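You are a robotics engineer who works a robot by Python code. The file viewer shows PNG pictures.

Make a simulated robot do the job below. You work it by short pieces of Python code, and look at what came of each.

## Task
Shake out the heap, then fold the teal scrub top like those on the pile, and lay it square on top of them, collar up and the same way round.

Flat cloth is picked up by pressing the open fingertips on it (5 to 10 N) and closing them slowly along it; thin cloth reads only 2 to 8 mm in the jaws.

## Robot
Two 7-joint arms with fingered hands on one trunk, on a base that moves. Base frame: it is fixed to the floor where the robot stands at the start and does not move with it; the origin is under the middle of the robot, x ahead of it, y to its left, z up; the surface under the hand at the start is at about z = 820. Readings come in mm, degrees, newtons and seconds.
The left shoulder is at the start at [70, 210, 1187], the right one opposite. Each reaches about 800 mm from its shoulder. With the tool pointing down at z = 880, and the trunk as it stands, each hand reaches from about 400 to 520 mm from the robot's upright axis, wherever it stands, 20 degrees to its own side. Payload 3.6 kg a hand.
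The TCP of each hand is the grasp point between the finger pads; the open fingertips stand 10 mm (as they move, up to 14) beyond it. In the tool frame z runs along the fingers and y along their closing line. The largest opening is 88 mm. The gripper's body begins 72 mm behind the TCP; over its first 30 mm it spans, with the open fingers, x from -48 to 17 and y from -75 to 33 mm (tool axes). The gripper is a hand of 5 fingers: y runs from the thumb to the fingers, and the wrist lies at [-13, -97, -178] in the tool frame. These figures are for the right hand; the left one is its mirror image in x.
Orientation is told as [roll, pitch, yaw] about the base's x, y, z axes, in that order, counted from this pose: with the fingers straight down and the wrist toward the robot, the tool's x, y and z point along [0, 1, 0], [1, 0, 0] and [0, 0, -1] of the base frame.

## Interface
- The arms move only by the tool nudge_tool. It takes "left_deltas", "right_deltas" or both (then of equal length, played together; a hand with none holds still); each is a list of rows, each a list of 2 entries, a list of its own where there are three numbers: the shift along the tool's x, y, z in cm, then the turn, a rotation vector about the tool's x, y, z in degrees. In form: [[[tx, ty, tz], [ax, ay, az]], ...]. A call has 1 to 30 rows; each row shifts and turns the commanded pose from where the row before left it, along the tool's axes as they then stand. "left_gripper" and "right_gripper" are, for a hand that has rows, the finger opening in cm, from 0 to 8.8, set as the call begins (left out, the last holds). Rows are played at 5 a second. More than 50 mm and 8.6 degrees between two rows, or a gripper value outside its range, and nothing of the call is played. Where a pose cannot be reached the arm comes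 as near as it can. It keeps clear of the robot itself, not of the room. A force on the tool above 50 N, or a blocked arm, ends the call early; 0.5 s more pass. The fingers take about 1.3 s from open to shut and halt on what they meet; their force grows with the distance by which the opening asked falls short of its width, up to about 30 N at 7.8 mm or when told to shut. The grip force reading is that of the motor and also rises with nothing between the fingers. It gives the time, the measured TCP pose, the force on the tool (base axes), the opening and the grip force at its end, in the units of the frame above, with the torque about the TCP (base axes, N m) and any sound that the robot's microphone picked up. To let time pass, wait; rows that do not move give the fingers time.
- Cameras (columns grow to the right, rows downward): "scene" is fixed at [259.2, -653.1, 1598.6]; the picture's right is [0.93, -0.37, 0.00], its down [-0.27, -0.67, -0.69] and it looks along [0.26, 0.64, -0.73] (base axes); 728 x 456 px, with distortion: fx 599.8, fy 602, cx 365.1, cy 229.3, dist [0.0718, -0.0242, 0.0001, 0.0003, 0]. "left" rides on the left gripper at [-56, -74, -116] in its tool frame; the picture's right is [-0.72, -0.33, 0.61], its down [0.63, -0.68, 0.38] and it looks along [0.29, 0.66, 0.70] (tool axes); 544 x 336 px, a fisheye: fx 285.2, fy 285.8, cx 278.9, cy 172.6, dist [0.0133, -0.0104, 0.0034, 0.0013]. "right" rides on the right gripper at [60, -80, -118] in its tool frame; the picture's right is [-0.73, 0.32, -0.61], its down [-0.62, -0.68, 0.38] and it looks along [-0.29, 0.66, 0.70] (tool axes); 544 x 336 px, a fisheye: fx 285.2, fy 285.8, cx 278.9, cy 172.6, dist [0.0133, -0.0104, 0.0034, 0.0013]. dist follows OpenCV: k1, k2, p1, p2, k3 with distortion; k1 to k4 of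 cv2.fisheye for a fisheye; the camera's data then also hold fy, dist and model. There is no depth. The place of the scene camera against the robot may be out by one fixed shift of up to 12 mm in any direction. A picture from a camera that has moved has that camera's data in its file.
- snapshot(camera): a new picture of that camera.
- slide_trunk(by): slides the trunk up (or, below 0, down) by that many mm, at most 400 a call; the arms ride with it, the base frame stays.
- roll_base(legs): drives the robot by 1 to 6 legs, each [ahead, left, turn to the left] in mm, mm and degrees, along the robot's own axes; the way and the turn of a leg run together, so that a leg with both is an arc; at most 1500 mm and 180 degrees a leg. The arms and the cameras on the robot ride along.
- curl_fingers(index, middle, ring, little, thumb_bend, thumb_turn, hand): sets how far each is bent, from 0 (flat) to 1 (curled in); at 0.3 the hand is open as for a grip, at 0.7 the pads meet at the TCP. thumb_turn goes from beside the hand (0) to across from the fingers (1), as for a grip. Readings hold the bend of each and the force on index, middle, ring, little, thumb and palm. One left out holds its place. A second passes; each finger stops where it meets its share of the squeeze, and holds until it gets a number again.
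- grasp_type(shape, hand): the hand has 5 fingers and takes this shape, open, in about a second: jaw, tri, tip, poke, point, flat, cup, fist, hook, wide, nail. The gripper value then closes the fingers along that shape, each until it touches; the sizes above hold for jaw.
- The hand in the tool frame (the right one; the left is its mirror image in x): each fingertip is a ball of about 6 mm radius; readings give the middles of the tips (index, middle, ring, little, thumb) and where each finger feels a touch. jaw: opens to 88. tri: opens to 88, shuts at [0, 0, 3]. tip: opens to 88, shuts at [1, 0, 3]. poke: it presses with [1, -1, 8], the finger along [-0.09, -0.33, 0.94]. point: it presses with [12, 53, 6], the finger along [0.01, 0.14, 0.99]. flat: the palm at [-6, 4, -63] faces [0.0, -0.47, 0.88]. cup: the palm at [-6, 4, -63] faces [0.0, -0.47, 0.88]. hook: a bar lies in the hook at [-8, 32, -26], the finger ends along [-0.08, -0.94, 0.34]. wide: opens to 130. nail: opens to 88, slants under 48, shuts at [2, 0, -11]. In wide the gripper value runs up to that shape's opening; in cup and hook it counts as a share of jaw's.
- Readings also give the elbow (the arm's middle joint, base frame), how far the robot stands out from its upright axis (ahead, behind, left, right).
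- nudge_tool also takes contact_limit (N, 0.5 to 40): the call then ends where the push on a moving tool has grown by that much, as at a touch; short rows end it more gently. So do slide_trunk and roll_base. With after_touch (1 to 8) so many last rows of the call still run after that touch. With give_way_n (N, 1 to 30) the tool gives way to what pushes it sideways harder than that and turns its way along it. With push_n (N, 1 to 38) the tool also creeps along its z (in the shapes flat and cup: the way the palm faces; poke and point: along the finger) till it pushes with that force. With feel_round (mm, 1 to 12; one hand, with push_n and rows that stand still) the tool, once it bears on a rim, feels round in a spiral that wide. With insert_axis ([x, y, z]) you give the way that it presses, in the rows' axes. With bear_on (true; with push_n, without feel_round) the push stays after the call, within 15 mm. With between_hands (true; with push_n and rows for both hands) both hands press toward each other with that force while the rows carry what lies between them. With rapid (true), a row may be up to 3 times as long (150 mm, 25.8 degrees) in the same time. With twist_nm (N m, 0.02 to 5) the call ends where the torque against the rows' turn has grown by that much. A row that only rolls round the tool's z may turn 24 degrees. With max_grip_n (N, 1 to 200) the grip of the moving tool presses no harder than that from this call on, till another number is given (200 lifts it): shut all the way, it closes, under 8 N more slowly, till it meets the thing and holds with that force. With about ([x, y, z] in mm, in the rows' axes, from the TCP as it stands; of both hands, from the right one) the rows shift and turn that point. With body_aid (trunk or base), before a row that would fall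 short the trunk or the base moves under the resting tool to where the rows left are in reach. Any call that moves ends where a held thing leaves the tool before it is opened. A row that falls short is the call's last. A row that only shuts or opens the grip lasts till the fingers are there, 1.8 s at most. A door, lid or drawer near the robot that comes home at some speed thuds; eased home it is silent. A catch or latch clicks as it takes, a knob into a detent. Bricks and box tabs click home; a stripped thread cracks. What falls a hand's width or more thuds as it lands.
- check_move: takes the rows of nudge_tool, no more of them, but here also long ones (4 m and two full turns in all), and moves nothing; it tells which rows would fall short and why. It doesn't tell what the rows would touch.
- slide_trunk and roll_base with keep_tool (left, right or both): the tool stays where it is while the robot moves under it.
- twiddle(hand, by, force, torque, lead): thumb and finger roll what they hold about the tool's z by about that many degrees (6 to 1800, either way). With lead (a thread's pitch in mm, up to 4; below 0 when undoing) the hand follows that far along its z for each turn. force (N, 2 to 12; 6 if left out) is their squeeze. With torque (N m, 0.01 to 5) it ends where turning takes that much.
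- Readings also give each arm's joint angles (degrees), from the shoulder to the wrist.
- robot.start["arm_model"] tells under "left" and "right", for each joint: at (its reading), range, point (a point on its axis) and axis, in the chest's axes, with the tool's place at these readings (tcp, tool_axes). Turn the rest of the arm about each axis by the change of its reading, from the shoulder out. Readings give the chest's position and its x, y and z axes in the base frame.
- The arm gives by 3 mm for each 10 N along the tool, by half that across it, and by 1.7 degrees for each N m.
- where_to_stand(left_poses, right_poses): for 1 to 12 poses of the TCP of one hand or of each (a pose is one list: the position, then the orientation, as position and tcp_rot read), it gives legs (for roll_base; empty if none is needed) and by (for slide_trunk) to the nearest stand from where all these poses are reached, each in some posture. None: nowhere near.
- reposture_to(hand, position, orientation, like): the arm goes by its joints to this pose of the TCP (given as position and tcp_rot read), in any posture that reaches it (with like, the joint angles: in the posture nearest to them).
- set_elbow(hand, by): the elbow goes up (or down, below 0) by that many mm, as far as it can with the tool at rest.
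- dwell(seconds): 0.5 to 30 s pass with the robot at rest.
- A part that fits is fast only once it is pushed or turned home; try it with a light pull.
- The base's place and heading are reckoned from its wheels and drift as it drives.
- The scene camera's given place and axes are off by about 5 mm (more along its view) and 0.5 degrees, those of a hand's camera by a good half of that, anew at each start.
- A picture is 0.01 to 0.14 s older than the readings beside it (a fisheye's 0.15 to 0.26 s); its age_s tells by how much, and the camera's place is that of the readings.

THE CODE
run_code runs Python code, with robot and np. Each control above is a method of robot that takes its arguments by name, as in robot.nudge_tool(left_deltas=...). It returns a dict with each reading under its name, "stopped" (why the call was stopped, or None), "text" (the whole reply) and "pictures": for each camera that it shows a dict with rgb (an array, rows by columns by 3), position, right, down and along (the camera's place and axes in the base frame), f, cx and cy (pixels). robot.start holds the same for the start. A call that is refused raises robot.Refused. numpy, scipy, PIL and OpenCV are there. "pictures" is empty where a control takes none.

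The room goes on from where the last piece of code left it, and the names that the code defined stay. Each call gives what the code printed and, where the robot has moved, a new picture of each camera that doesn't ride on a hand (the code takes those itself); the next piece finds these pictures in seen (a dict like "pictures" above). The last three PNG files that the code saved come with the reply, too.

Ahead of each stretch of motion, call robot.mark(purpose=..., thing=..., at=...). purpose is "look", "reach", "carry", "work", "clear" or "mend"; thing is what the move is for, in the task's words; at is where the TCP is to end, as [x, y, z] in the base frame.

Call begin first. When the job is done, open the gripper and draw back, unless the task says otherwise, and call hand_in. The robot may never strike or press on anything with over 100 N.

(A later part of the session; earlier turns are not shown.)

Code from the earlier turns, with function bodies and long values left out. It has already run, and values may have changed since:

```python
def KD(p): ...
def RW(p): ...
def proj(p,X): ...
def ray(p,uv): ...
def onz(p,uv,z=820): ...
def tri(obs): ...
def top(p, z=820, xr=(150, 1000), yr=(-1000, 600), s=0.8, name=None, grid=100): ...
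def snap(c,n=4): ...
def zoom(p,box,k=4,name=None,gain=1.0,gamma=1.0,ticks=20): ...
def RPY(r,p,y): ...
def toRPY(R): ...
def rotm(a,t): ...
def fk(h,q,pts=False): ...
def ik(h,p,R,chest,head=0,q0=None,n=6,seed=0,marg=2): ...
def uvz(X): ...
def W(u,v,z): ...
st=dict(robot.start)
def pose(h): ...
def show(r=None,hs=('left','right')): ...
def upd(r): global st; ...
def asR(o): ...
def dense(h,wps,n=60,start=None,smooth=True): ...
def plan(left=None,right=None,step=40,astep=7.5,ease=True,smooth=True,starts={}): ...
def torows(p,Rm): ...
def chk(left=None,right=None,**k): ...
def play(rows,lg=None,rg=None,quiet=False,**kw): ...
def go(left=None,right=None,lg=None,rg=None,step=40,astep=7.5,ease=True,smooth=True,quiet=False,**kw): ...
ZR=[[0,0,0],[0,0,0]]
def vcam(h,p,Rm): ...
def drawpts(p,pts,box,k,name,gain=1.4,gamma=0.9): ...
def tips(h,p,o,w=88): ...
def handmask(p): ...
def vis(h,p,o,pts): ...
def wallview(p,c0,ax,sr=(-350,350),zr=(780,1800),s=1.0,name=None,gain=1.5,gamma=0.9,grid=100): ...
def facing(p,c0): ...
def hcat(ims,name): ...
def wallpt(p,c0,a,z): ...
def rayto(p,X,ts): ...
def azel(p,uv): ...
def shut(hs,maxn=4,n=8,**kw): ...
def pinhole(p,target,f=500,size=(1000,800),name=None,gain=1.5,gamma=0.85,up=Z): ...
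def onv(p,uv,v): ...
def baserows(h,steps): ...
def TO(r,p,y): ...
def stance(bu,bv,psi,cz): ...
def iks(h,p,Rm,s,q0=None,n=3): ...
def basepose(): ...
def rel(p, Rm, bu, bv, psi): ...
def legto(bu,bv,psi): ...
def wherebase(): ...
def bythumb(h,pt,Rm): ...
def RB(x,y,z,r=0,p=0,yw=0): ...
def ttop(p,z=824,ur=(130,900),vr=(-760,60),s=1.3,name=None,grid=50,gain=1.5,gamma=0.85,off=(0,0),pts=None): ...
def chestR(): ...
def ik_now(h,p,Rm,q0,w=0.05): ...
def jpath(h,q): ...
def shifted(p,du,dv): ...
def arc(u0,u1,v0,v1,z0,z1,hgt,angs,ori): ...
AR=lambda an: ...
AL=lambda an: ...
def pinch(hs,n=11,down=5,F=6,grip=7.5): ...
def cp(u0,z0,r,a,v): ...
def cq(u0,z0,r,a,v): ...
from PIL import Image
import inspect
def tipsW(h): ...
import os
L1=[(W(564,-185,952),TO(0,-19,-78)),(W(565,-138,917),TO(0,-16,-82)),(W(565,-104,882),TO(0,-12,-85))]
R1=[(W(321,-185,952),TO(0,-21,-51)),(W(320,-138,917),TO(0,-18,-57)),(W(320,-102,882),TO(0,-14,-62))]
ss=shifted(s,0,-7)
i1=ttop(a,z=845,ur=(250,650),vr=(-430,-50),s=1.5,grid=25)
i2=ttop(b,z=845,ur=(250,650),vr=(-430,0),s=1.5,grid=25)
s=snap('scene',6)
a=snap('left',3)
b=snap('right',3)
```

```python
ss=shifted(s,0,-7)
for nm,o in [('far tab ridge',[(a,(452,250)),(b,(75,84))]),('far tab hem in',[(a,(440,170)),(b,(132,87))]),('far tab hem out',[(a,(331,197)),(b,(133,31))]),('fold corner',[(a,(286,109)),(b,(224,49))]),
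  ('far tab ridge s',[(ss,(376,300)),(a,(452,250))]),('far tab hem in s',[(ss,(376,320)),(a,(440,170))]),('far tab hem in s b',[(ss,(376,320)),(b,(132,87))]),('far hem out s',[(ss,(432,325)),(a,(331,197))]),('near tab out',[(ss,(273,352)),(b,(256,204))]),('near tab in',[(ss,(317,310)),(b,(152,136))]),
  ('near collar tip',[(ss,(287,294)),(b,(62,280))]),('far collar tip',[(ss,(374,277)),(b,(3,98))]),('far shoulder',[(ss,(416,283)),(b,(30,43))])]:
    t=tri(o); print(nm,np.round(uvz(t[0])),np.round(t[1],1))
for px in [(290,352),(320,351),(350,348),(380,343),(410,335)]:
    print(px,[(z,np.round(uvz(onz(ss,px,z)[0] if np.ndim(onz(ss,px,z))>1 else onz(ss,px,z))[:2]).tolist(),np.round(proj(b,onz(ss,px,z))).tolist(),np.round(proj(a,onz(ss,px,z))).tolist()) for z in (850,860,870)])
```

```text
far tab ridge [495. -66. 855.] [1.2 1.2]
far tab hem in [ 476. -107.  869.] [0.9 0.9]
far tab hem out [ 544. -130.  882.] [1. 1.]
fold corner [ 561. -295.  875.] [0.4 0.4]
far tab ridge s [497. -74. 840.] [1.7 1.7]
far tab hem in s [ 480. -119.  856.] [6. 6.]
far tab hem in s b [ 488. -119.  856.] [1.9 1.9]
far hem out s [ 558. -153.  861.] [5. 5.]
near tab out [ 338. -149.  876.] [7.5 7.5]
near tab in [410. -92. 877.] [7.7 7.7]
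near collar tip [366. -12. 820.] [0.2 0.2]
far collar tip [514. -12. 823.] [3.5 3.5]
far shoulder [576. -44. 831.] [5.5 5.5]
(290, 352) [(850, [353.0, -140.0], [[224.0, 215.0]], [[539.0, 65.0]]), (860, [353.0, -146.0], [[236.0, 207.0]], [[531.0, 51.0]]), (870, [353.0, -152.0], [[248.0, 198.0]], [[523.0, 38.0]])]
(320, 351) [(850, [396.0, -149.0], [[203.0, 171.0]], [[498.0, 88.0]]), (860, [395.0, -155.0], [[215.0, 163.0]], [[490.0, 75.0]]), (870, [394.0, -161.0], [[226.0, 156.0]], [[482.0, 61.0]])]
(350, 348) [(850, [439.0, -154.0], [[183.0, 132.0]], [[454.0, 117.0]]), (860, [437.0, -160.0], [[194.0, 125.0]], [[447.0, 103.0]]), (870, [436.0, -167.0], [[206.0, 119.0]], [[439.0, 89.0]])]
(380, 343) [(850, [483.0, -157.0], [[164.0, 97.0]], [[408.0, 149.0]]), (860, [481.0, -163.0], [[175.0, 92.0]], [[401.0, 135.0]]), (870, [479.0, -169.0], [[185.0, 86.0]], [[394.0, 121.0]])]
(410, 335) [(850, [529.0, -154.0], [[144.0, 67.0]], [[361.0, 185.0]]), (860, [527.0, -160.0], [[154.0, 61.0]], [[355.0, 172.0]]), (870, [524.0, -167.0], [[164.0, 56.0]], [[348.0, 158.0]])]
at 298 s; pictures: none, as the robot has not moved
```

```python
drawpts(shifted(s,-1,3),tipsW('left'),(405,240,495,310),8,'a.png')
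drawpts(shifted(s,-1,3),tipsW('right'),(215,280,305,350),8,'b.png')
hcat([Image.open('a.png'),Image.open('b.png')],'z.png'); os.remove('a.png'); os.remove('b.png')
for sh in [(-1,3),(-4,8),(-6,3)]:
  ss=shifted(s,*sh); print(sh)
  for nm,o in [('far tab ridge',[(ss,(376,300)),(a,(452,250)),(b,(75,84))]),('far tab hem in',[(ss,(377,321)),(a,(440,170)),(b,(132,87))]),('far hem out s',[(ss,(432,325)),(a,(331,197))]),('near tab out',[(ss,(273,352)),(b,(256,204))]),('near tab in',[(ss,(317,310)),(b,(152,136))]),
   ('near collar tip',[(ss,(287,294)),(b,(62,280))]),('far collar tip',[(ss,(374,277)),(b,(3,98))])]:
    t=tri(o); print('  ',nm,np.round(uvz(t[0])),np.round(t[1],1))
```

```text
(-1, 3)
   far tab ridge [497. -68. 850.] [2.1 1.5 3.1]
   far tab hem in [ 481. -114.  862.] [4.7 5.9 2.5]
   far hem out s [ 555. -147.  867.] [4.8 4.8]
   near tab out [ 337. -142.  881.] [7.6 7.6]
   near tab in [407. -87. 883.] [6.4 6.4]
   near collar tip [365. -10. 830.] [0.3 0.3]
   far collar tip [510.  -9. 830.] [1.1 1.1]
(-4, 8)
   far tab ridge [495. -67. 853.] [2.5 1.2 2.3]
   far tab hem in [ 479. -112.  864.] [2.9 3.7 1.8]
   far hem out s [ 552. -144.  870.] [3.6 3.6]
   near tab out [ 335. -139.  883.] [8.8 8.8]
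   near tab in [404. -84. 886.] [6.8 6.8]
   near collar tip [362.  -9. 835.] [0.7 0.7]
   far collar tip [505.  -8. 834.] [0.7 0.7]
(-6, 3)
   far tab ridge [495. -68. 851.] [4.4 0.9 4.1]
   far tab hem in [ 479. -114.  862.] [2.9 3.9 3.6]
   far hem out s [ 553. -147.  867.] [2.5 2.5]
   near tab out [ 334. -142.  881.] [10. 10.]
   near tab in [404. -86. 883.] [8.6 8.6]
   near collar tip [362. -10. 831.] [2.1 2.1]
   far collar tip [505.  -9. 832.] [2.7 2.7]
at 298 s; pictures: z.png
```

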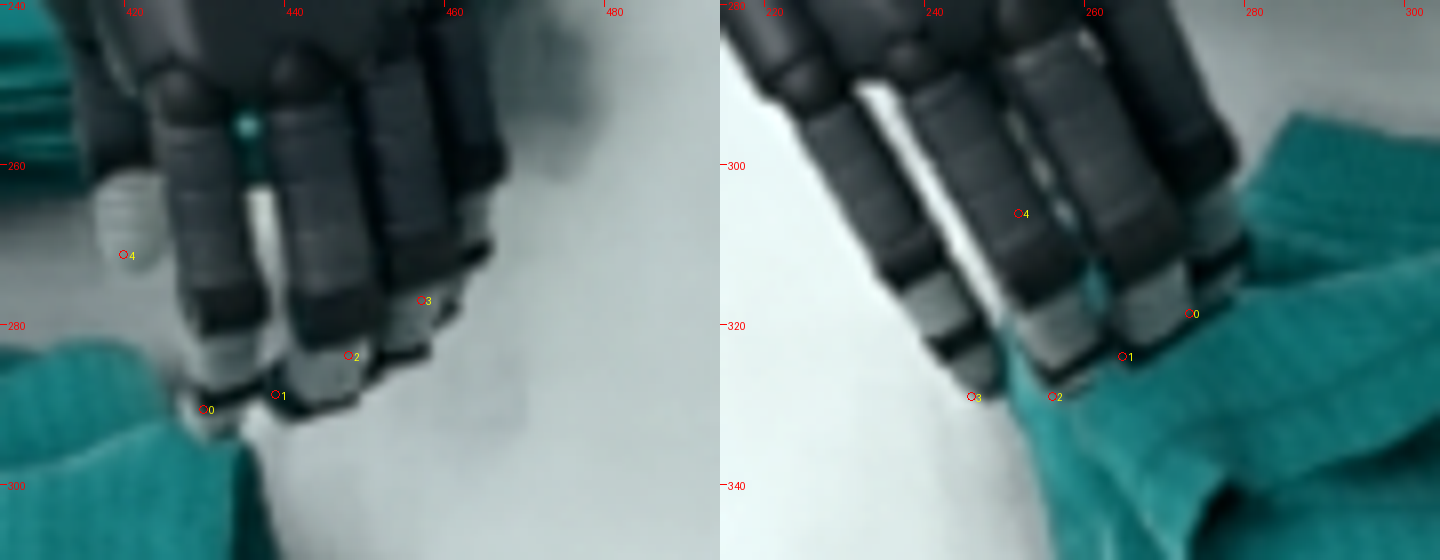

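```python
robot.mark(purpose="mend", thing="teal scrub top: flip the curled hem flat", at=[float(x) for x in W(545,-160,865)])
for h in ('left','right'):
    r=robot.curl_fingers(index=0.74,middle=0.74,ring=0.74,little=0.74,thumb_bend=0.25,thumb_turn=0.15,hand=h); upd(r)
    print(h,st[h+'_fingertips'],st[h+'_bend'],[np.round(uvz(x)).tolist() for x in tipsW(h)])
show()
s=snap('scene',4); a=snap('left',3); b=snap('right',3)
hcat([zoom(a,(0,0,544,336),k=1,gain=1.4,gamma=0.8,ticks=50),zoom(b,(0,0,544,336),k=1,gain=1.4,gamma=0.8,ticks=50)],'hands.png')
```

```text
left [[-5.6, 12.5, 2.1], [10.0, 9.6, 0.9], [23.8, 10.8, -2.0], [34.9, 9.0, -12.0], [-11.8, -52.4, 0.5]] [0.66, 0.69, 0.68, 0.7, 0.33, 0.88] [[559.0, -111.0, 916.0], [574.0, -106.0, 916.0], [588.0, -106.0, 919.0], [599.0, -101.0, 929.0], [547.0, -48.0, 902.0]]
right [[4.7, 9.1, 1.6], [-9.4, 9.2, 0.9], [-24.2, 10.1, -2.2], [-34.6, 7.9, -12.1], [12.3, -54.1, -0.2]] [0.69, 0.7, 0.69, 0.7, 0.34, 0.88] [[331.0, -103.0, 915.0], [318.0, -110.0, 916.0], [305.0, -116.0, 919.0], [293.0, -117.0, 928.0], [309.0, -46.0, 899.0]]
t 301.2 stopped None base [89.4, 219.4, -43.0] chest [91.1, 219.7, 1318.7]
  left [545.4, -172.5, 914.8] uvz [564. -98. 915.] [0.0, -13.1, -92.5] F [-0.8, -0.8, -0.1] w 43.0 g 0.0 ff [0.0, 0.0, 0.0, 0.0, 0.1, 0.1] 
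     q [79.1, 20.5, -123.5, 70.0, 42.5, -2.2, 51.6] el [551.0, 194.0, 1247.0]
  right [306.3, -139.4, 914.2] uvz [322. -97. 914.] [0.2, -17.0, -69.8] F [-0.2, -0.8, -0.3] w 49.0 g 0.0 ff [0.1, 0.1, 0.0, 0.1, 0.1, 0.1] 
     q [-14.3, 2.6, -31.5, 117.5, -50.3, -72.9, 58.2] el [-41.0, 56.0, 1015.0]
at 301 s; pictures: scene, hands.png
```

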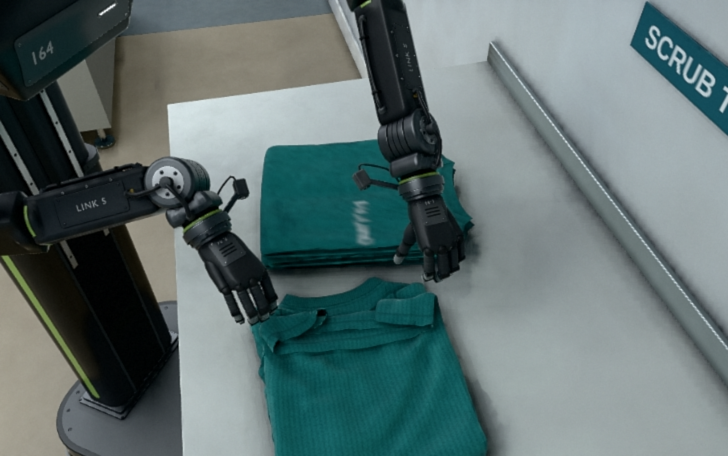

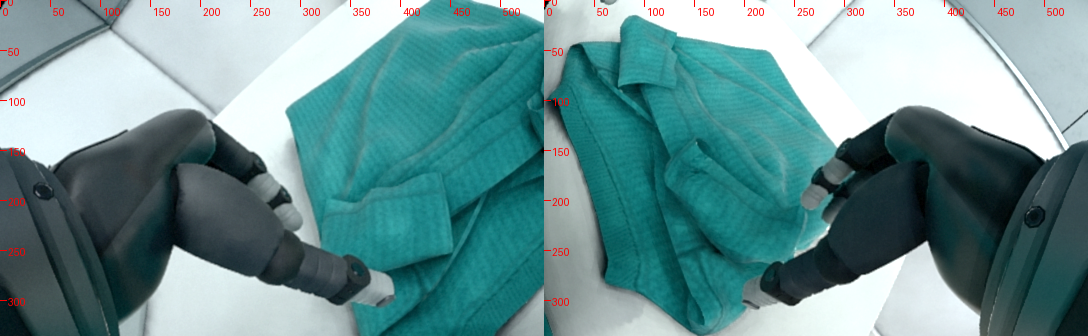

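```python
L1=[(W(530,-160,908),TO(0,-3,-85))]; R1=[(W(352,-153,912),TO(0,-9,-62))]
chk(left=L1,right=R1,step=20)
r=go(left=L1,right=R1,step=20)
for h in ('left','right'):
    print(h,st[h+'_fingertips'],st[h+'_bend'],[np.round(uvz(x)).tolist() for x in tipsW(h)])
s=snap('scene',4); a=snap('left',3); b=snap('right',3)
hcat([zoom(a,(0,0,544,336),k=1,gain=1.4,gamma=0.8,ticks=50),zoom(b,(0,0,544,336),k=1,gain=1.4,gamma=0.8,ticks=50)],'hands.png')
```

```text
5 rows: every row is in reach
left fingertips at the last pose, as now bent (base frame): [[500.0, -227.0, 910.0], [513.0, -229.0, 911.0], [526.0, -229.0, 914.0], [535.0, -231.0, 922.0], [478.0, -173.0, 908.0]]
right fingertips at the last pose, as now bent (base frame): [[336.0, -205.0, 912.0], [323.0, -210.0, 913.0], [309.0, -216.0, 916.0], [298.0, -216.0, 925.0], [322.0, -144.0, 904.0]]
t 303.0 stopped None base [89.4, 219.4, -43.0] chest [90.9, 219.2, 1319.8]
  left [503.4, -230.1, 907.6] uvz [ 530. -161.  908.] [-0.1, -2.9, -92.5] F [-0.8, -0.6, 0.1] w 50.4 g 0.1 ff [0.0, 0.1, 0.1, 0.0, 0.1, 0.1] 
     q [85.6, -3.7, -145.8, 52.7, -15.1, 7.2, 138.0] el [480.0, 95.0, 1273.0]
  right [327.6, -198.2, 912.6] uvz [ 351. -153.  913.] [0.0, -9.0, -69.6] F [-0.4, -0.3, -0.5] w 45.4 g 0.1 ff [0.1, 0.0, 0.0, 0.0, 0.0, 0.1] 
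     q [-3.2, 2.8, -23.0, 112.0, -33.3, -76.9, 48.7] el [1.0, 11.0, 1012.0]
  >> left joints allow a turn about the tool's z of: [30.0, 0.0] | right joints allow a turn about the tool's z of: [10.0, -280.0]
left [[-4.4, -1.8, -1.5], [8.7, -1.4, -2.7], [21.7, -1.0, -6.6], [31.6, 0.9, -13.7], [-41.3, -53.8, -8.3]] [0.74, 0.74, 0.74, 0.74, 0.25, 0.65] [[525.0, -159.0, 909.0], [538.0, -158.0, 910.0], [551.0, -157.0, 914.0], [561.0, -158.0, 921.0], [484.0, -110.0, 913.0]]
right [[3.5, -2.4, -1.8], [-9.6, -0.9, -3.3], [-22.1, -1.1, -5.4], [-32.0, 1.0, -14.5], [33.0, -55.0, -5.3]] [0.74, 0.74, 0.74, 0.74, 0.3, 0.73] [[353.0, -149.0, 914.0], [342.0, -156.0, 916.0], [331.0, -161.0, 918.0], [322.0, -166.0, 927.0], [354.0, -88.0, 909.0]]
at 303 s; pictures: scene, hands.png
```

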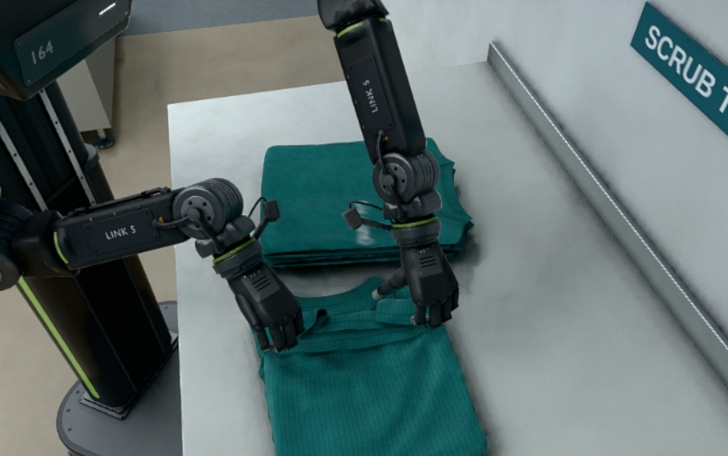

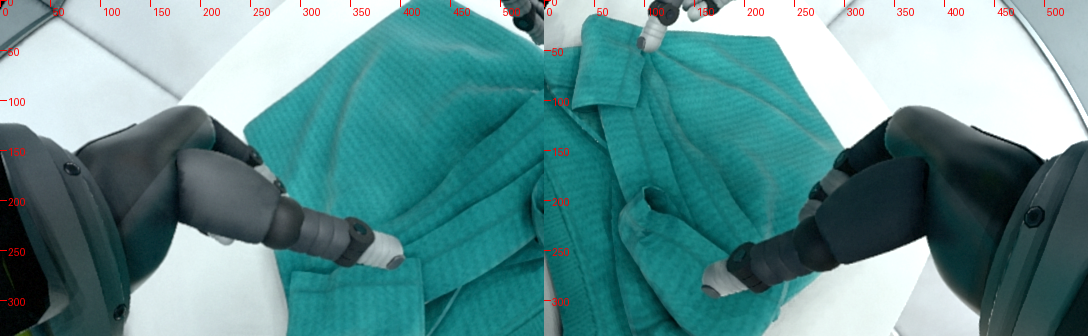

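```python
r=robot.dwell(seconds=3); upd(r)
for h in ('left','right'):
    print(h,st[h+'_fingertips'],st[h+'_bend'],[np.round(uvz(x)).tolist() for x in tipsW(h)])
s=snap('scene',4); a=snap('left',3); b=snap('right',3)
hcat([zoom(a,(150,60,480,336),k=2,gain=1.4,gamma=0.8),zoom(b,(40,60,370,336),k=2,gain=1.6,gamma=0.8)],'hands.png')
```

```text
left [[-4.4, -1.8, -1.5], [8.7, -1.4, -2.7], [21.7, -1.0, -6.6], [31.6, 0.9, -13.7], [-62.1, -49.5, -21.6]] [0.74, 0.74, 0.74, 0.74, 0.33, 0.48] [[525.0, -159.0, 909.0], [538.0, -158.0, 910.0], [551.0, -157.0, 914.0], [561.0, -158.0, 921.0], [464.0, -116.0, 927.0]]
right [[3.5, -2.4, -1.8], [-9.6, -0.9, -3.3], [-22.1, -1.1, -5.4], [-32.0, 1.0, -14.5], [60.9, -50.5, -19.6]] [0.74, 0.74, 0.74, 0.74, 0.3, 0.48] [[353.0, -149.0, 914.0], [342.0, -156.0, 916.0], [331.0, -162.0, 918.0], [322.0, -167.0, 927.0], [380.0, -78.0, 924.0]]
at 306 s; pictures: scene, hands.png
```

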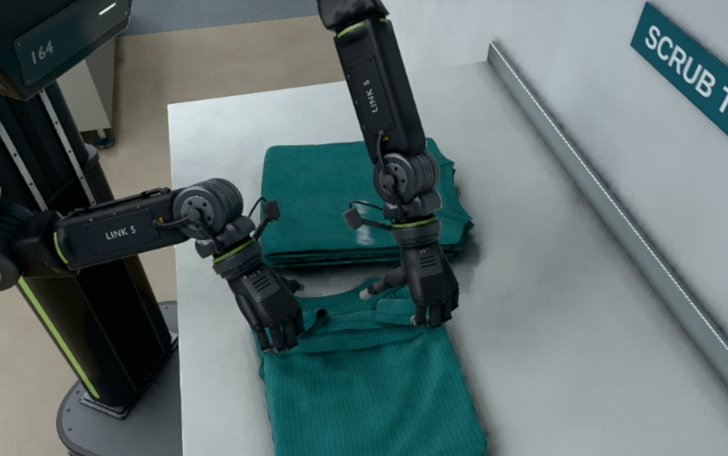

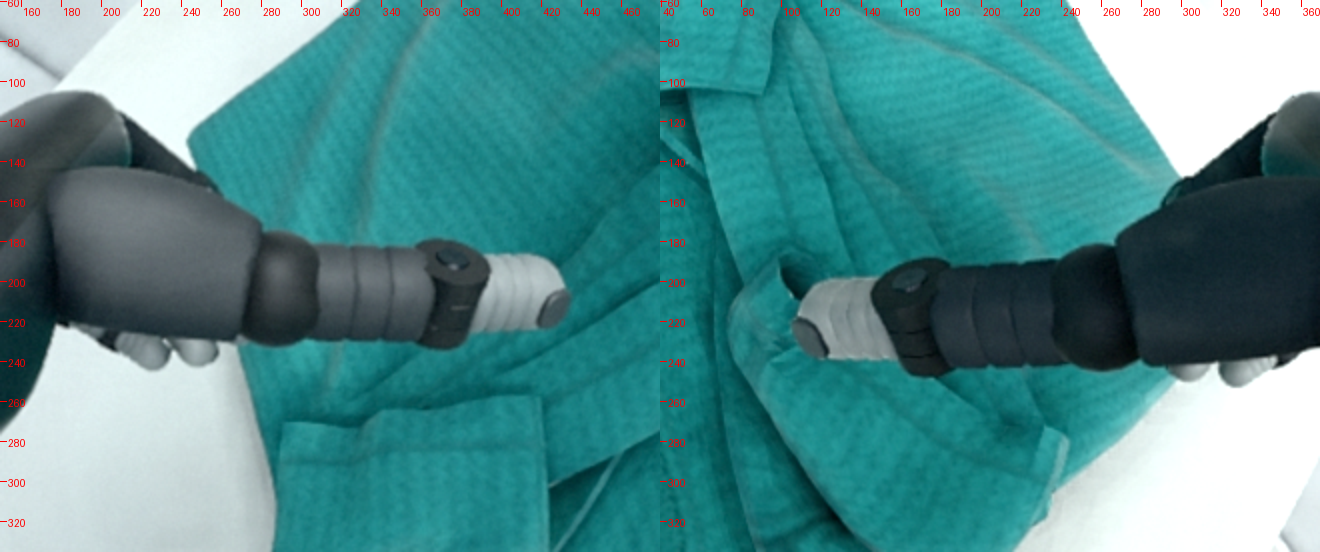

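```python
a0=vcam('left',np.array([545.3,-172.6,914.8]),RPY(0.1,-13.1,-92.5)); b0=vcam('right',np.array([306.4,-139.3,914.4]),RPY(0.2,-17.0,-69.8))
a1=vcam('left',*pose('left')); print(np.round(np.array(a1['position'])-np.array(a['position']),1))
for nm,o in [('far out',[(a0,(331,197)),(a,(291,270))]),('far in',[(a0,(440,170)),(a,(419,257))]),('far in lr',[(b,(91,106)),(a,(419,257))]),('near out',[(b0,(256,204)),(b,(233,272))]),('near in',[(b0,(152,136)),(b,(101,186))]),('fold corner',[(a0,(286,109)),(a,(244,130))])]:
    t=tri(o); print('  ',nm,np.round(uvz(t[0])),np.round(t[1],1))
```

```text
[  6.5 -15.1  -6.1]
   far out [ 555. -148.  867.] [0. 0.]
   far in [ 479. -118.  856.] [2.9 2.9]
   far in lr [ 475. -111.  871.] [2.5 2.5]
   near out [ 343. -134.  885.] [0.3 0.3]
   near in [418. -93. 874.] [0.3 0.3]
   fold corner [ 575. -332.  856.] [0.8 0.8]
at 306 s; pictures: none, as the robot has not moved
```

```python
for h,pic in (('left',a),('right',b)):
    p,Rm=pose(h); v=vcam(h,p,Rm)
    print(h,np.round(Rm.T@(np.array(pic['position'])-p),1),np.round(Rm.T@(np.array(v['position'])-p),1),np.round(Rm.T@np.array(pic['along']),3),np.round(Rm.T@np.array(v['along']),3))
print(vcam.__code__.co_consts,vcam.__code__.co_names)
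```

```text
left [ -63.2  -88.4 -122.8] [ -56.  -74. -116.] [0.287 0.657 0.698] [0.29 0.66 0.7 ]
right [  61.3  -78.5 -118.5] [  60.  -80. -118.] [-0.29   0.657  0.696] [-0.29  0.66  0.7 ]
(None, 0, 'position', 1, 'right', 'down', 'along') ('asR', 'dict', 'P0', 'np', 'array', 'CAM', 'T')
at 306 s; pictures: none, as the robot has not moved
```

```python
r0=robot.snapshot(camera='left')
print(r0['text'][:1500])
pic=r0['pictures']['left']; p,Rm=pose('left')
print(np.round(Rm.T@(np.array(pic['position'])-p),1), p, pic['position'], a['position'])
print(st['left_position'],st['left_tcp_rot'],st['left_joint angles'])
pp=robot.start['pictures']['left']; R0=RPY(*robot.start['left_tcp_rot']); print(np.round(R0.T@(np.array(pp['position'])-np.array(robot.start['left_position'])),1))
```

```text
taken
[ -63.2  -88.4 -122.8] [ 503.6 -230.2  907.5] [ 444.8 -133.  1025.8] [ 444.8 -133.  1025.8]
[503.6, -230.2, 907.5] [-0.1, -2.9, -92.5] [85.6, -3.6, -145.7, 52.7, -15.0, 7.2, 137.8]
[ -55.5  -73.5 -115.8]
at 306 s; pictures: none, as the robot has not moved
```

```python
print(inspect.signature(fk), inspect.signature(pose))
print(pose('left')); print(RPY(*st['left_tcp_rot']))
try:
    o=fk('left',np.array(st['left_joint angles'])); print(o[0] if isinstance(o,tuple) else o)
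except Exception as e: print(e)
print(st['chest position'],st['chest axes'])
for nm,cam in (('told',a),('nominal',vcam('left',*pose('left')))):
    print(nm,[np.round(proj(cam,x)).tolist() for x in tipsW('left')])
print('right',[np.round(proj(b,x)).tolist() for x in tipsW('right')])
print('scene',[np.round(proj(shifted(s,-2,1),x)).tolist() for x in tipsW('left')])
zoom(s,(340,240,480,350),k=7,name='z.png',gain=1.6,gamma=0.85,ticks=10)
```

```text
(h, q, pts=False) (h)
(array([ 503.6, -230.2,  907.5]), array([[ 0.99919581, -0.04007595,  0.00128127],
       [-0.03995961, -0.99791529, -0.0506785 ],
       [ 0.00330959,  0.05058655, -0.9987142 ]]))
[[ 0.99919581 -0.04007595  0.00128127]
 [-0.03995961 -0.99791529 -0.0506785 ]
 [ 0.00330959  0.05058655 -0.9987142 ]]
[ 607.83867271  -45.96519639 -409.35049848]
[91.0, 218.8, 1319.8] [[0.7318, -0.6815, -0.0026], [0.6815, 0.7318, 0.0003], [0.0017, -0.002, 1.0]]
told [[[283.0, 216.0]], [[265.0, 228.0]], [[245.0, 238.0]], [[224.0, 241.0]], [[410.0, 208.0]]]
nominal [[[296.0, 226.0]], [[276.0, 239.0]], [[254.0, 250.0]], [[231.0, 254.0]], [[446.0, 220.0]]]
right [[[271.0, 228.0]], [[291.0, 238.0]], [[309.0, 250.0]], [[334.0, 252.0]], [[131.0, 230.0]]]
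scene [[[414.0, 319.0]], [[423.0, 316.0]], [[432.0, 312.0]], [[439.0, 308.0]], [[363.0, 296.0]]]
at 306 s; pictures: z.png
```

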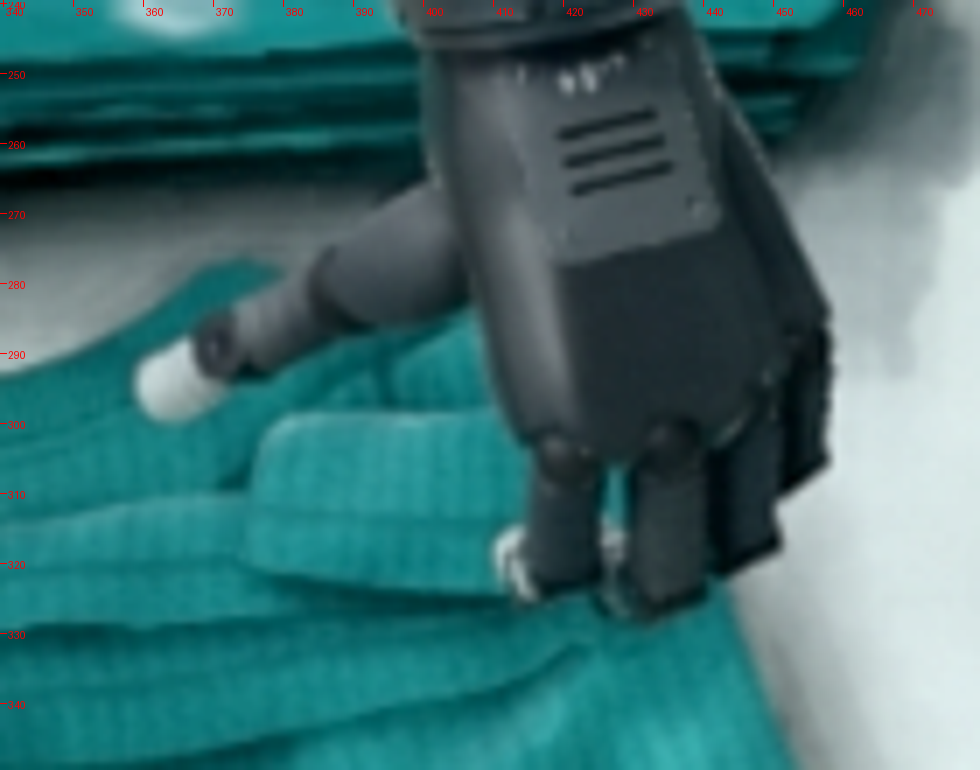

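```python
LS=[(W(533,-170,875),TO(0,-2,-85)),(W(533,-168,857),TO(0,-2,-85)),(W(533,-143,857),TO(0,-2,-85))]
RS=[(W(356,-163,883),TO(0,-6,-63)),(W(356,-160,866),TO(0,-5,-63)),(W(356,-136,866),TO(0,-6,-63))]
LS2=[(W(534,-124,867),TO(0,-3,-85)),(W(535,-107,884),TO(0,-5,-85)),(W(537,-87,895),TO(0,-7,-85)),(W(539,-62,896),TO(0,-9,-85)),(W(541,-38,892),TO(0,-10,-85))]
RS2=[(W(355,-119,876),TO(0,-8,-63)),(W(353,-104,891),TO(0,-12,-63)),(W(351,-85,902),TO(0,-15,-62)),(W(349,-60,902),TO(0,-17,-60)),(W(347,-36,896),TO(0,-18,-58))]
chk(left=LS+LS2,right=RS+RS2,step=14)
```

```text
16 rows: every row is in reach
left fingertips at the last pose, as now bent (base frame): [[528.0, -107.0, 894.0], [541.0, -108.0, 895.0], [554.0, -109.0, 898.0], [564.0, -110.0, 906.0], [473.0, -54.0, 904.0]]
right fingertips at the last pose, as now bent (base frame): [[343.0, -78.0, 897.0], [331.0, -84.0, 898.0], [319.0, -88.0, 901.0], [310.0, -92.0, 909.0], [373.0, -8.0, 899.0]]
at 306 s; pictures: scene
```

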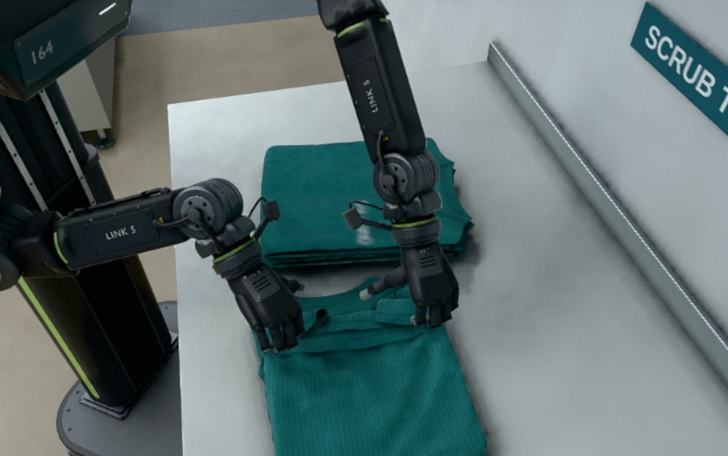

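```python
r=go(left=LS,right=RS,step=12)
for h in ('left','right'):
    print(h,st[h+'_bend'],[np.round(uvz(x)).tolist() for x in tipsW(h)])
s=snap('scene',6); a=snap('left',3); b=snap('right',3)
zoom(s,(220,240,500,420),k=4,name='z.png',gain=1.6,gamma=0.85)
hcat([zoom(a,(150,60,480,336),k=2,gain=1.4,gamma=0.8),zoom(b,(40,60,370,336),k=2,gain=1.6,gamma=0.8)],'hands.png')
```

```text
t 309.1 stopped None base [89.4, 219.4, -43.0] chest [91.0, 219.0, 1317.8]
  left [509.1, -212.6, 858.0] uvz [ 533. -142.  858.] [0.1, -1.9, -93.0] F [-1.0, -0.7, -0.1] w 74.8 g 0.1 ff [0.0, 0.1, 0.0, 0.0, 0.0, 0.1] 
     q [75.8, -0.8, -137.1, 45.6, -35.5, 9.7, 145.6] el [481.0, 111.0, 1222.0]
  right [335.3, -182.7, 865.9] uvz [ 357. -136.  866.] [0.0, -5.9, -70.8] F [0.5, -1.1, -0.4] w 80.0 g 0.0 ff [0.0, 0.1, 0.0, 0.0, 0.1, 0.0] 
     q [-3.5, 0.4, -23.4, 103.7, -34.7, -73.0, 53.1] el [9.0, 22.0, 1010.0]
  >> left joints allow a turn about the tool's z of: [20.0, 0.0] | right joints allow a turn about the tool's z of: [20.0, -270.0]
left [0.74, 0.74, 0.74, 0.74, 0.3, 0.31] [[528.0, -141.0, 859.0], [542.0, -140.0, 861.0], [554.0, -139.0, 865.0], [564.0, -140.0, 872.0], [453.0, -104.0, 891.0]]
right [0.74, 0.74, 0.74, 0.74, 0.33, 0.25] [[359.0, -132.0, 867.0], [348.0, -139.0, 869.0], [336.0, -145.0, 871.0], [328.0, -150.0, 880.0], [408.0, -60.0, 904.0]]
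at 309 s; pictures: scene, z.png, hands.png
```

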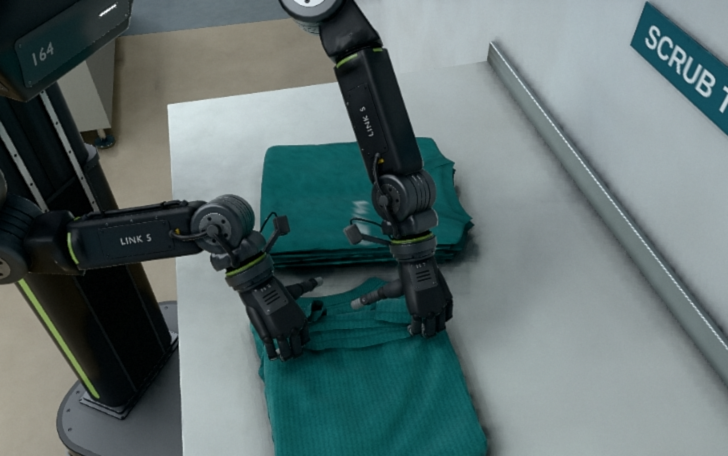

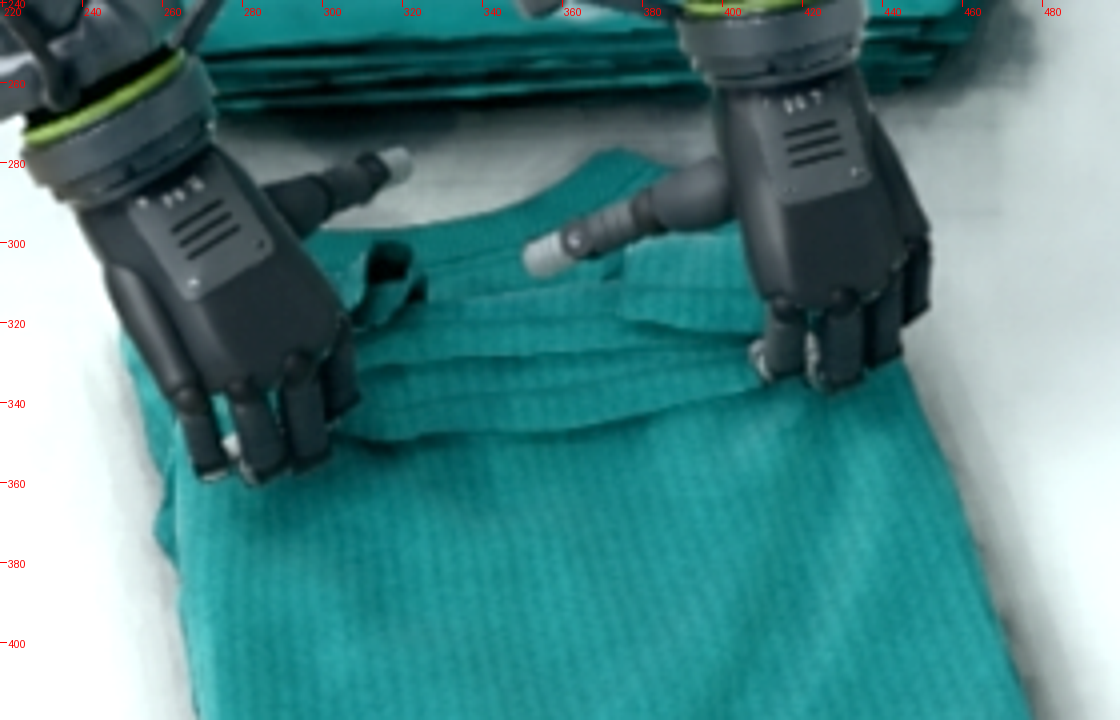

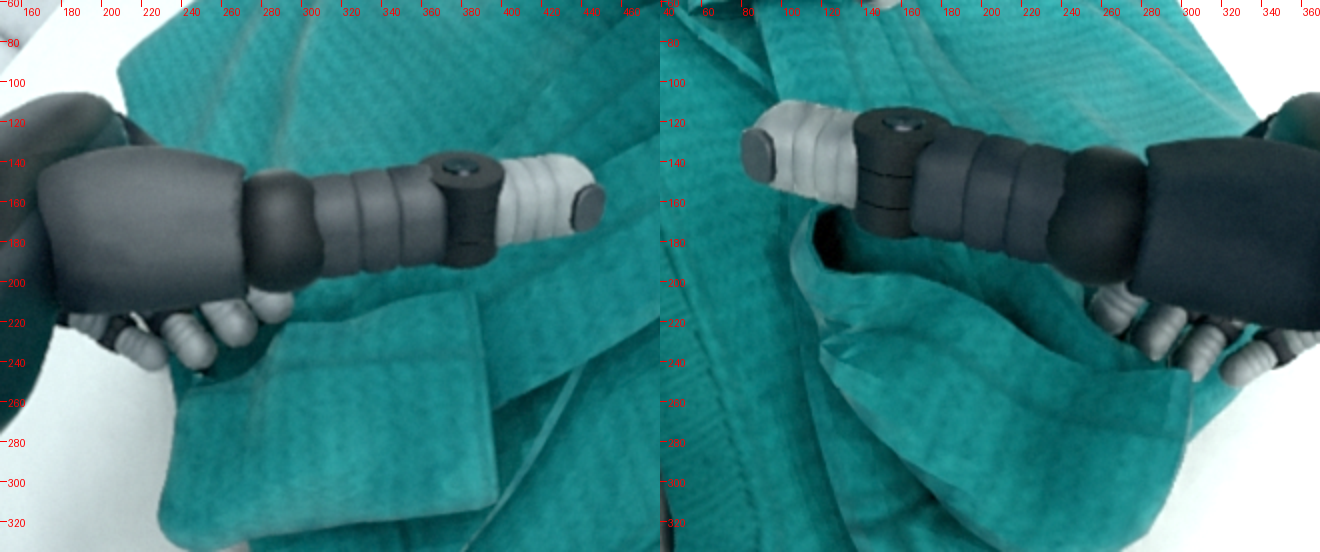

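```python
r=go(left=[(W(533,-125,859),TO(0,-2,-85)),(W(533,-106,866),TO(0,-4,-85))],right=[(W(357,-119,868),TO(0,-7,-63)),(W(357,-100,875),TO(0,-9,-63))],step=10)
s=snap('scene',6); a=snap('left',3); b=snap('right',3)
zoom(s,(220,240,500,420),k=4,name='z.png',gain=1.6,gamma=0.85)
hcat([zoom(a,(150,60,480,336),k=2,gain=1.4,gamma=0.8),zoom(b,(40,60,370,336),k=2,gain=1.6,gamma=0.8)],'hands.png')
```

```text
t 310.7 stopped None base [89.4, 219.4, -43.0] chest [91.3, 219.4, 1317.8]
  left [514.6, -175.9, 865.6] uvz [ 534. -105.  866.] [0.0, -4.1, -92.5] F [-0.9, -0.7, 0.0] w 87.0 g 0.0 ff [0.1, 0.0, 0.0, 0.0, 0.0, 0.1] 
     q [81.8, 6.0, -141.5, 62.1, -34.8, -0.7, 146.8] el [513.0, 133.0, 1252.0]
  right [340.0, -146.8, 874.9] uvz [ 357. -100.  875.] [-0.2, -8.7, -70.7] F [0.2, -1.0, -0.6] w 86.8 g 0.0 ff [0.0, 0.0, 0.0, 0.0, 0.0, 0.0] 
     q [-6.9, -2.1, -28.0, 105.9, -42.7, -73.8, 56.3] el [6.0, 46.0, 1011.0]
  >> left joints allow a turn about the tool's z of: [40.0, 0.0] | right joints allow a turn about the tool's z of: [10.0, -290.0]
at 311 s; pictures: scene, z.png, hands.png
```

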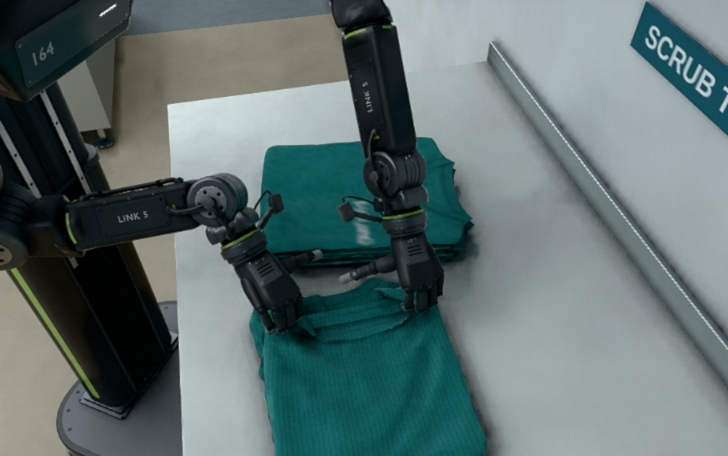

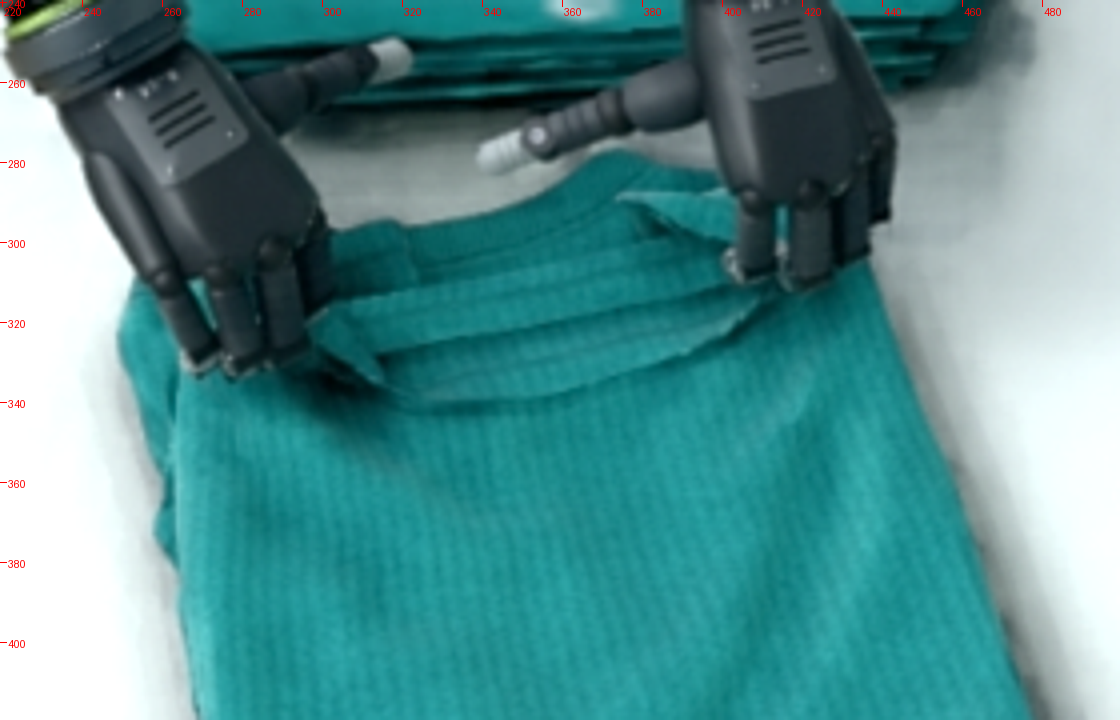

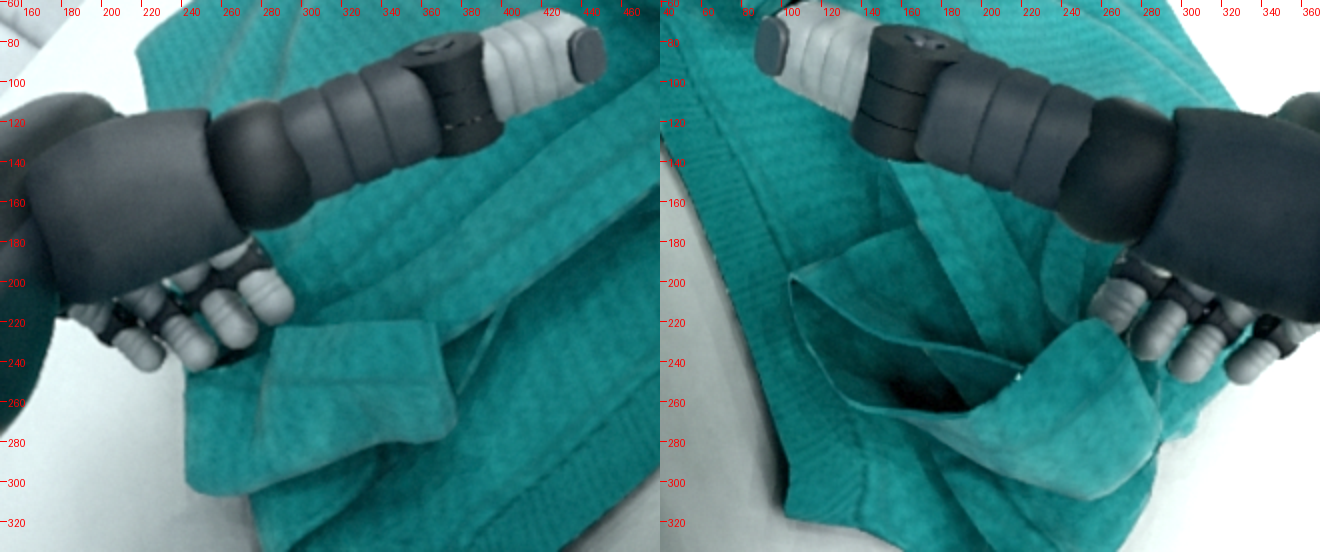

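```python
L1=[(W(536,-80,865),TO(0,-5,-85)),(W(539,-52,863),TO(0,-6,-85))]; R1=[(W(355,-76,873),TO(0,-10,-63)),(W(351,-50,870),TO(0,-12,-62))]
chk(left=L1,right=R1,step=10)
r=go(left=L1,right=R1,step=10)
s=snap('scene',6); a=snap('left',3); b=snap('right',3)
zoom(s,(220,240,500,420),k=4,name='z.png',gain=1.6,gamma=0.85)
hcat([zoom(a,(150,60,480,336),k=2,gain=1.4,gamma=0.8),zoom(b,(40,60,370,336),k=2,gain=1.6,gamma=0.8)],'hands.png')
```

```text
7 rows: every row is in reach
left fingertips at the last pose, as now bent (base frame): [[523.0, -122.0, 864.0], [536.0, -123.0, 865.0], [549.0, -124.0, 868.0], [561.0, -127.0, 877.0], [443.0, -79.0, 910.0]]
right fingertips at the last pose, as now bent (base frame): [[345.0, -92.0, 871.0], [333.0, -98.0, 872.0], [320.0, -102.0, 875.0], [310.0, -108.0, 884.0], [406.0, -24.0, 913.0]]
t 313.2 stopped None base [89.4, 219.4, -43.0] chest [91.2, 219.8, 1318.8]
  left [527.3, -123.6, 862.5] uvz [539. -52. 862.] [-0.1, -5.8, -92.9] F [-1.2, -0.5, 0.3] w 87.6 g 0.1 ff [0.1, 0.0, 0.0, 0.0, 0.0, 0.0] 
     q [82.4, 16.3, -140.0, 73.6, -38.1, -6.3, 142.2] el [545.0, 177.0, 1257.0]
  right [342.2, -96.1, 869.2] uvz [352. -49. 869.] [0.3, -12.3, -69.7] F [0.2, -0.1, -0.1] w 87.2 g 0.0 ff [0.0, 0.0, 0.0, 0.0, 0.0, 0.0] 
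     q [-9.6, -0.7, -37.7, 104.9, -50.8, -75.1, 66.2] el [-9.0, 55.0, 1013.0]
  >> left joints allow a turn about the tool's z of: [60.0, -140.0] | right joints allow a turn about the tool's z of: [10.0, -310.0]
at 313 s; pictures: scene, z.png, hands.png
```

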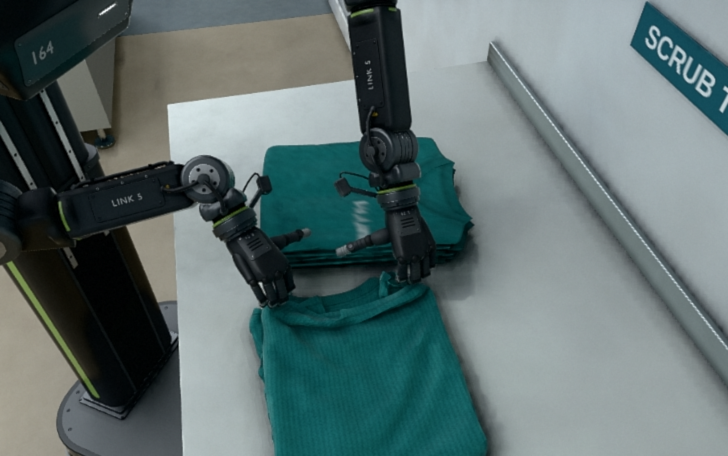

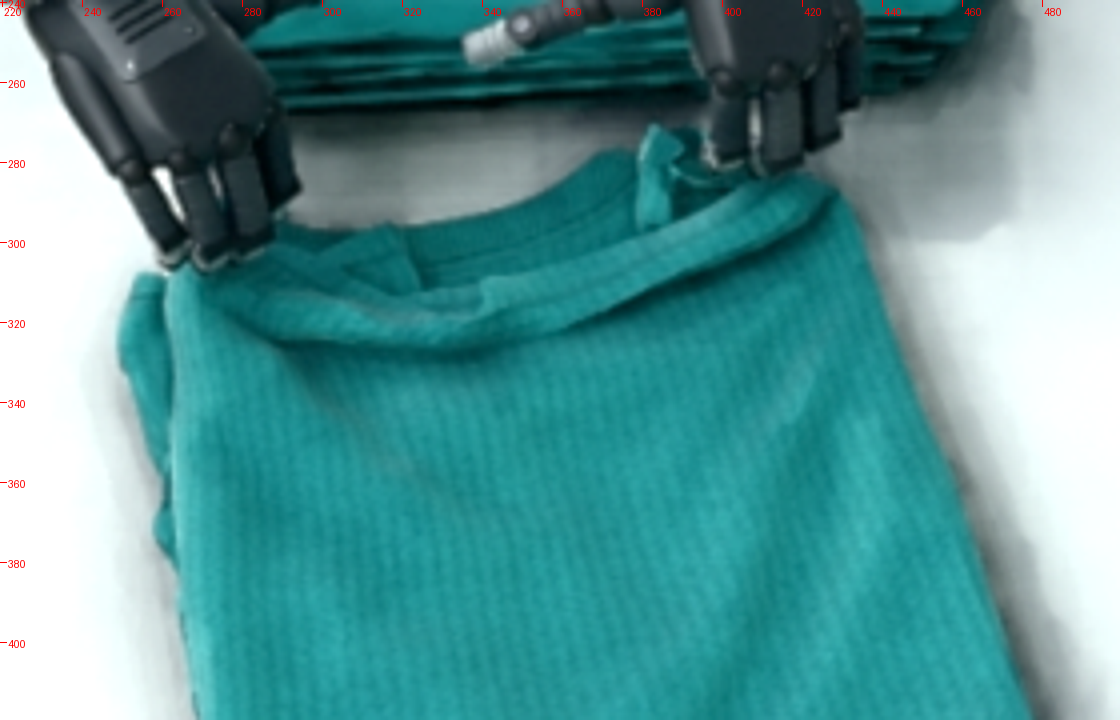

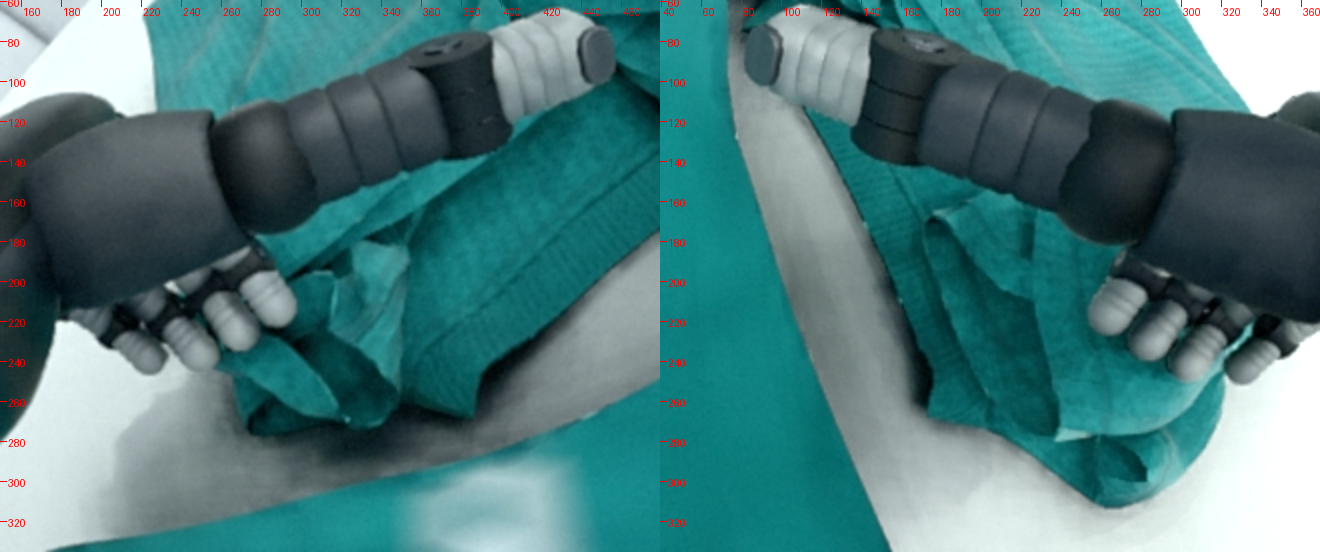

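```python
L1=[(W(540,-33,864),TO(0,-6,-85)),(W(535,-28,885),TO(0,-6,-85)),(W(520,-55,908),TO(0,-5,-85))]
R1=[(W(350,-35,872),TO(0,-14,-60)),(W(340,-35,893),TO(0,-16,-57)),(W(312,-55,912),TO(0,-17,-55))]
chk(left=L1,right=R1,step=14)
r=go(left=L1,right=R1,step=14)
s=snap('scene',6); a=snap('left',3); b=snap('right',3)
zoom(s,(220,240,500,420),k=4,name='z.png',gain=1.6,gamma=0.85)
hcat([zoom(a,(150,60,544,336),k=2,gain=1.4,gamma=0.8),zoom(b,(0,0,370,336),k=2,gain=1.6,gamma=0.8)],'hands.png')
```

```text
7 rows: every row is in reach
left fingertips at the last pose, as now bent (base frame): [[504.0, -122.0, 910.0], [516.0, -124.0, 911.0], [529.0, -124.0, 914.0], [541.0, -128.0, 922.0], [423.0, -80.0, 957.0]]
right fingertips at the last pose, as now bent (base frame): [[304.0, -92.0, 914.0], [293.0, -99.0, 915.0], [281.0, -104.0, 918.0], [271.0, -111.0, 927.0], [355.0, -12.0, 952.0]]
t 315.2 stopped None base [89.4, 219.4, -43.0] chest [90.9, 219.7, 1317.9]
  left [507.6, -124.5, 908.0] uvz [520. -55. 908.] [0.0, -5.4, -92.8] F [-0.9, 0.2, -0.2] w 87.6 g 0.1 ff [0.1, 0.0, 0.0, 0.0, 0.0, 0.1] 
     q [93.4, 13.8, -146.6, 85.1, -23.2, -11.0, 136.1] el [544.0, 163.0, 1311.0]
  right [301.0, -96.7, 912.7] uvz [311. -55. 913.] [-0.2, -17.1, -62.7] F [-0.3, -0.9, 0.6] w 87.0 g 0.0 ff [0.0, 0.0, 0.0, 0.0, 0.0, 0.0] 
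     q [-15.9, 8.6, -40.0, 120.7, -50.5, -74.4, 60.6] el [-68.0, 43.0, 1018.0]
  >> left joints allow a turn about the tool's z of: [90.0, 0.0] | right joints allow a turn about the tool's z of: [20.0, -300.0]
at 315 s; pictures: scene, z.png, hands.png
```

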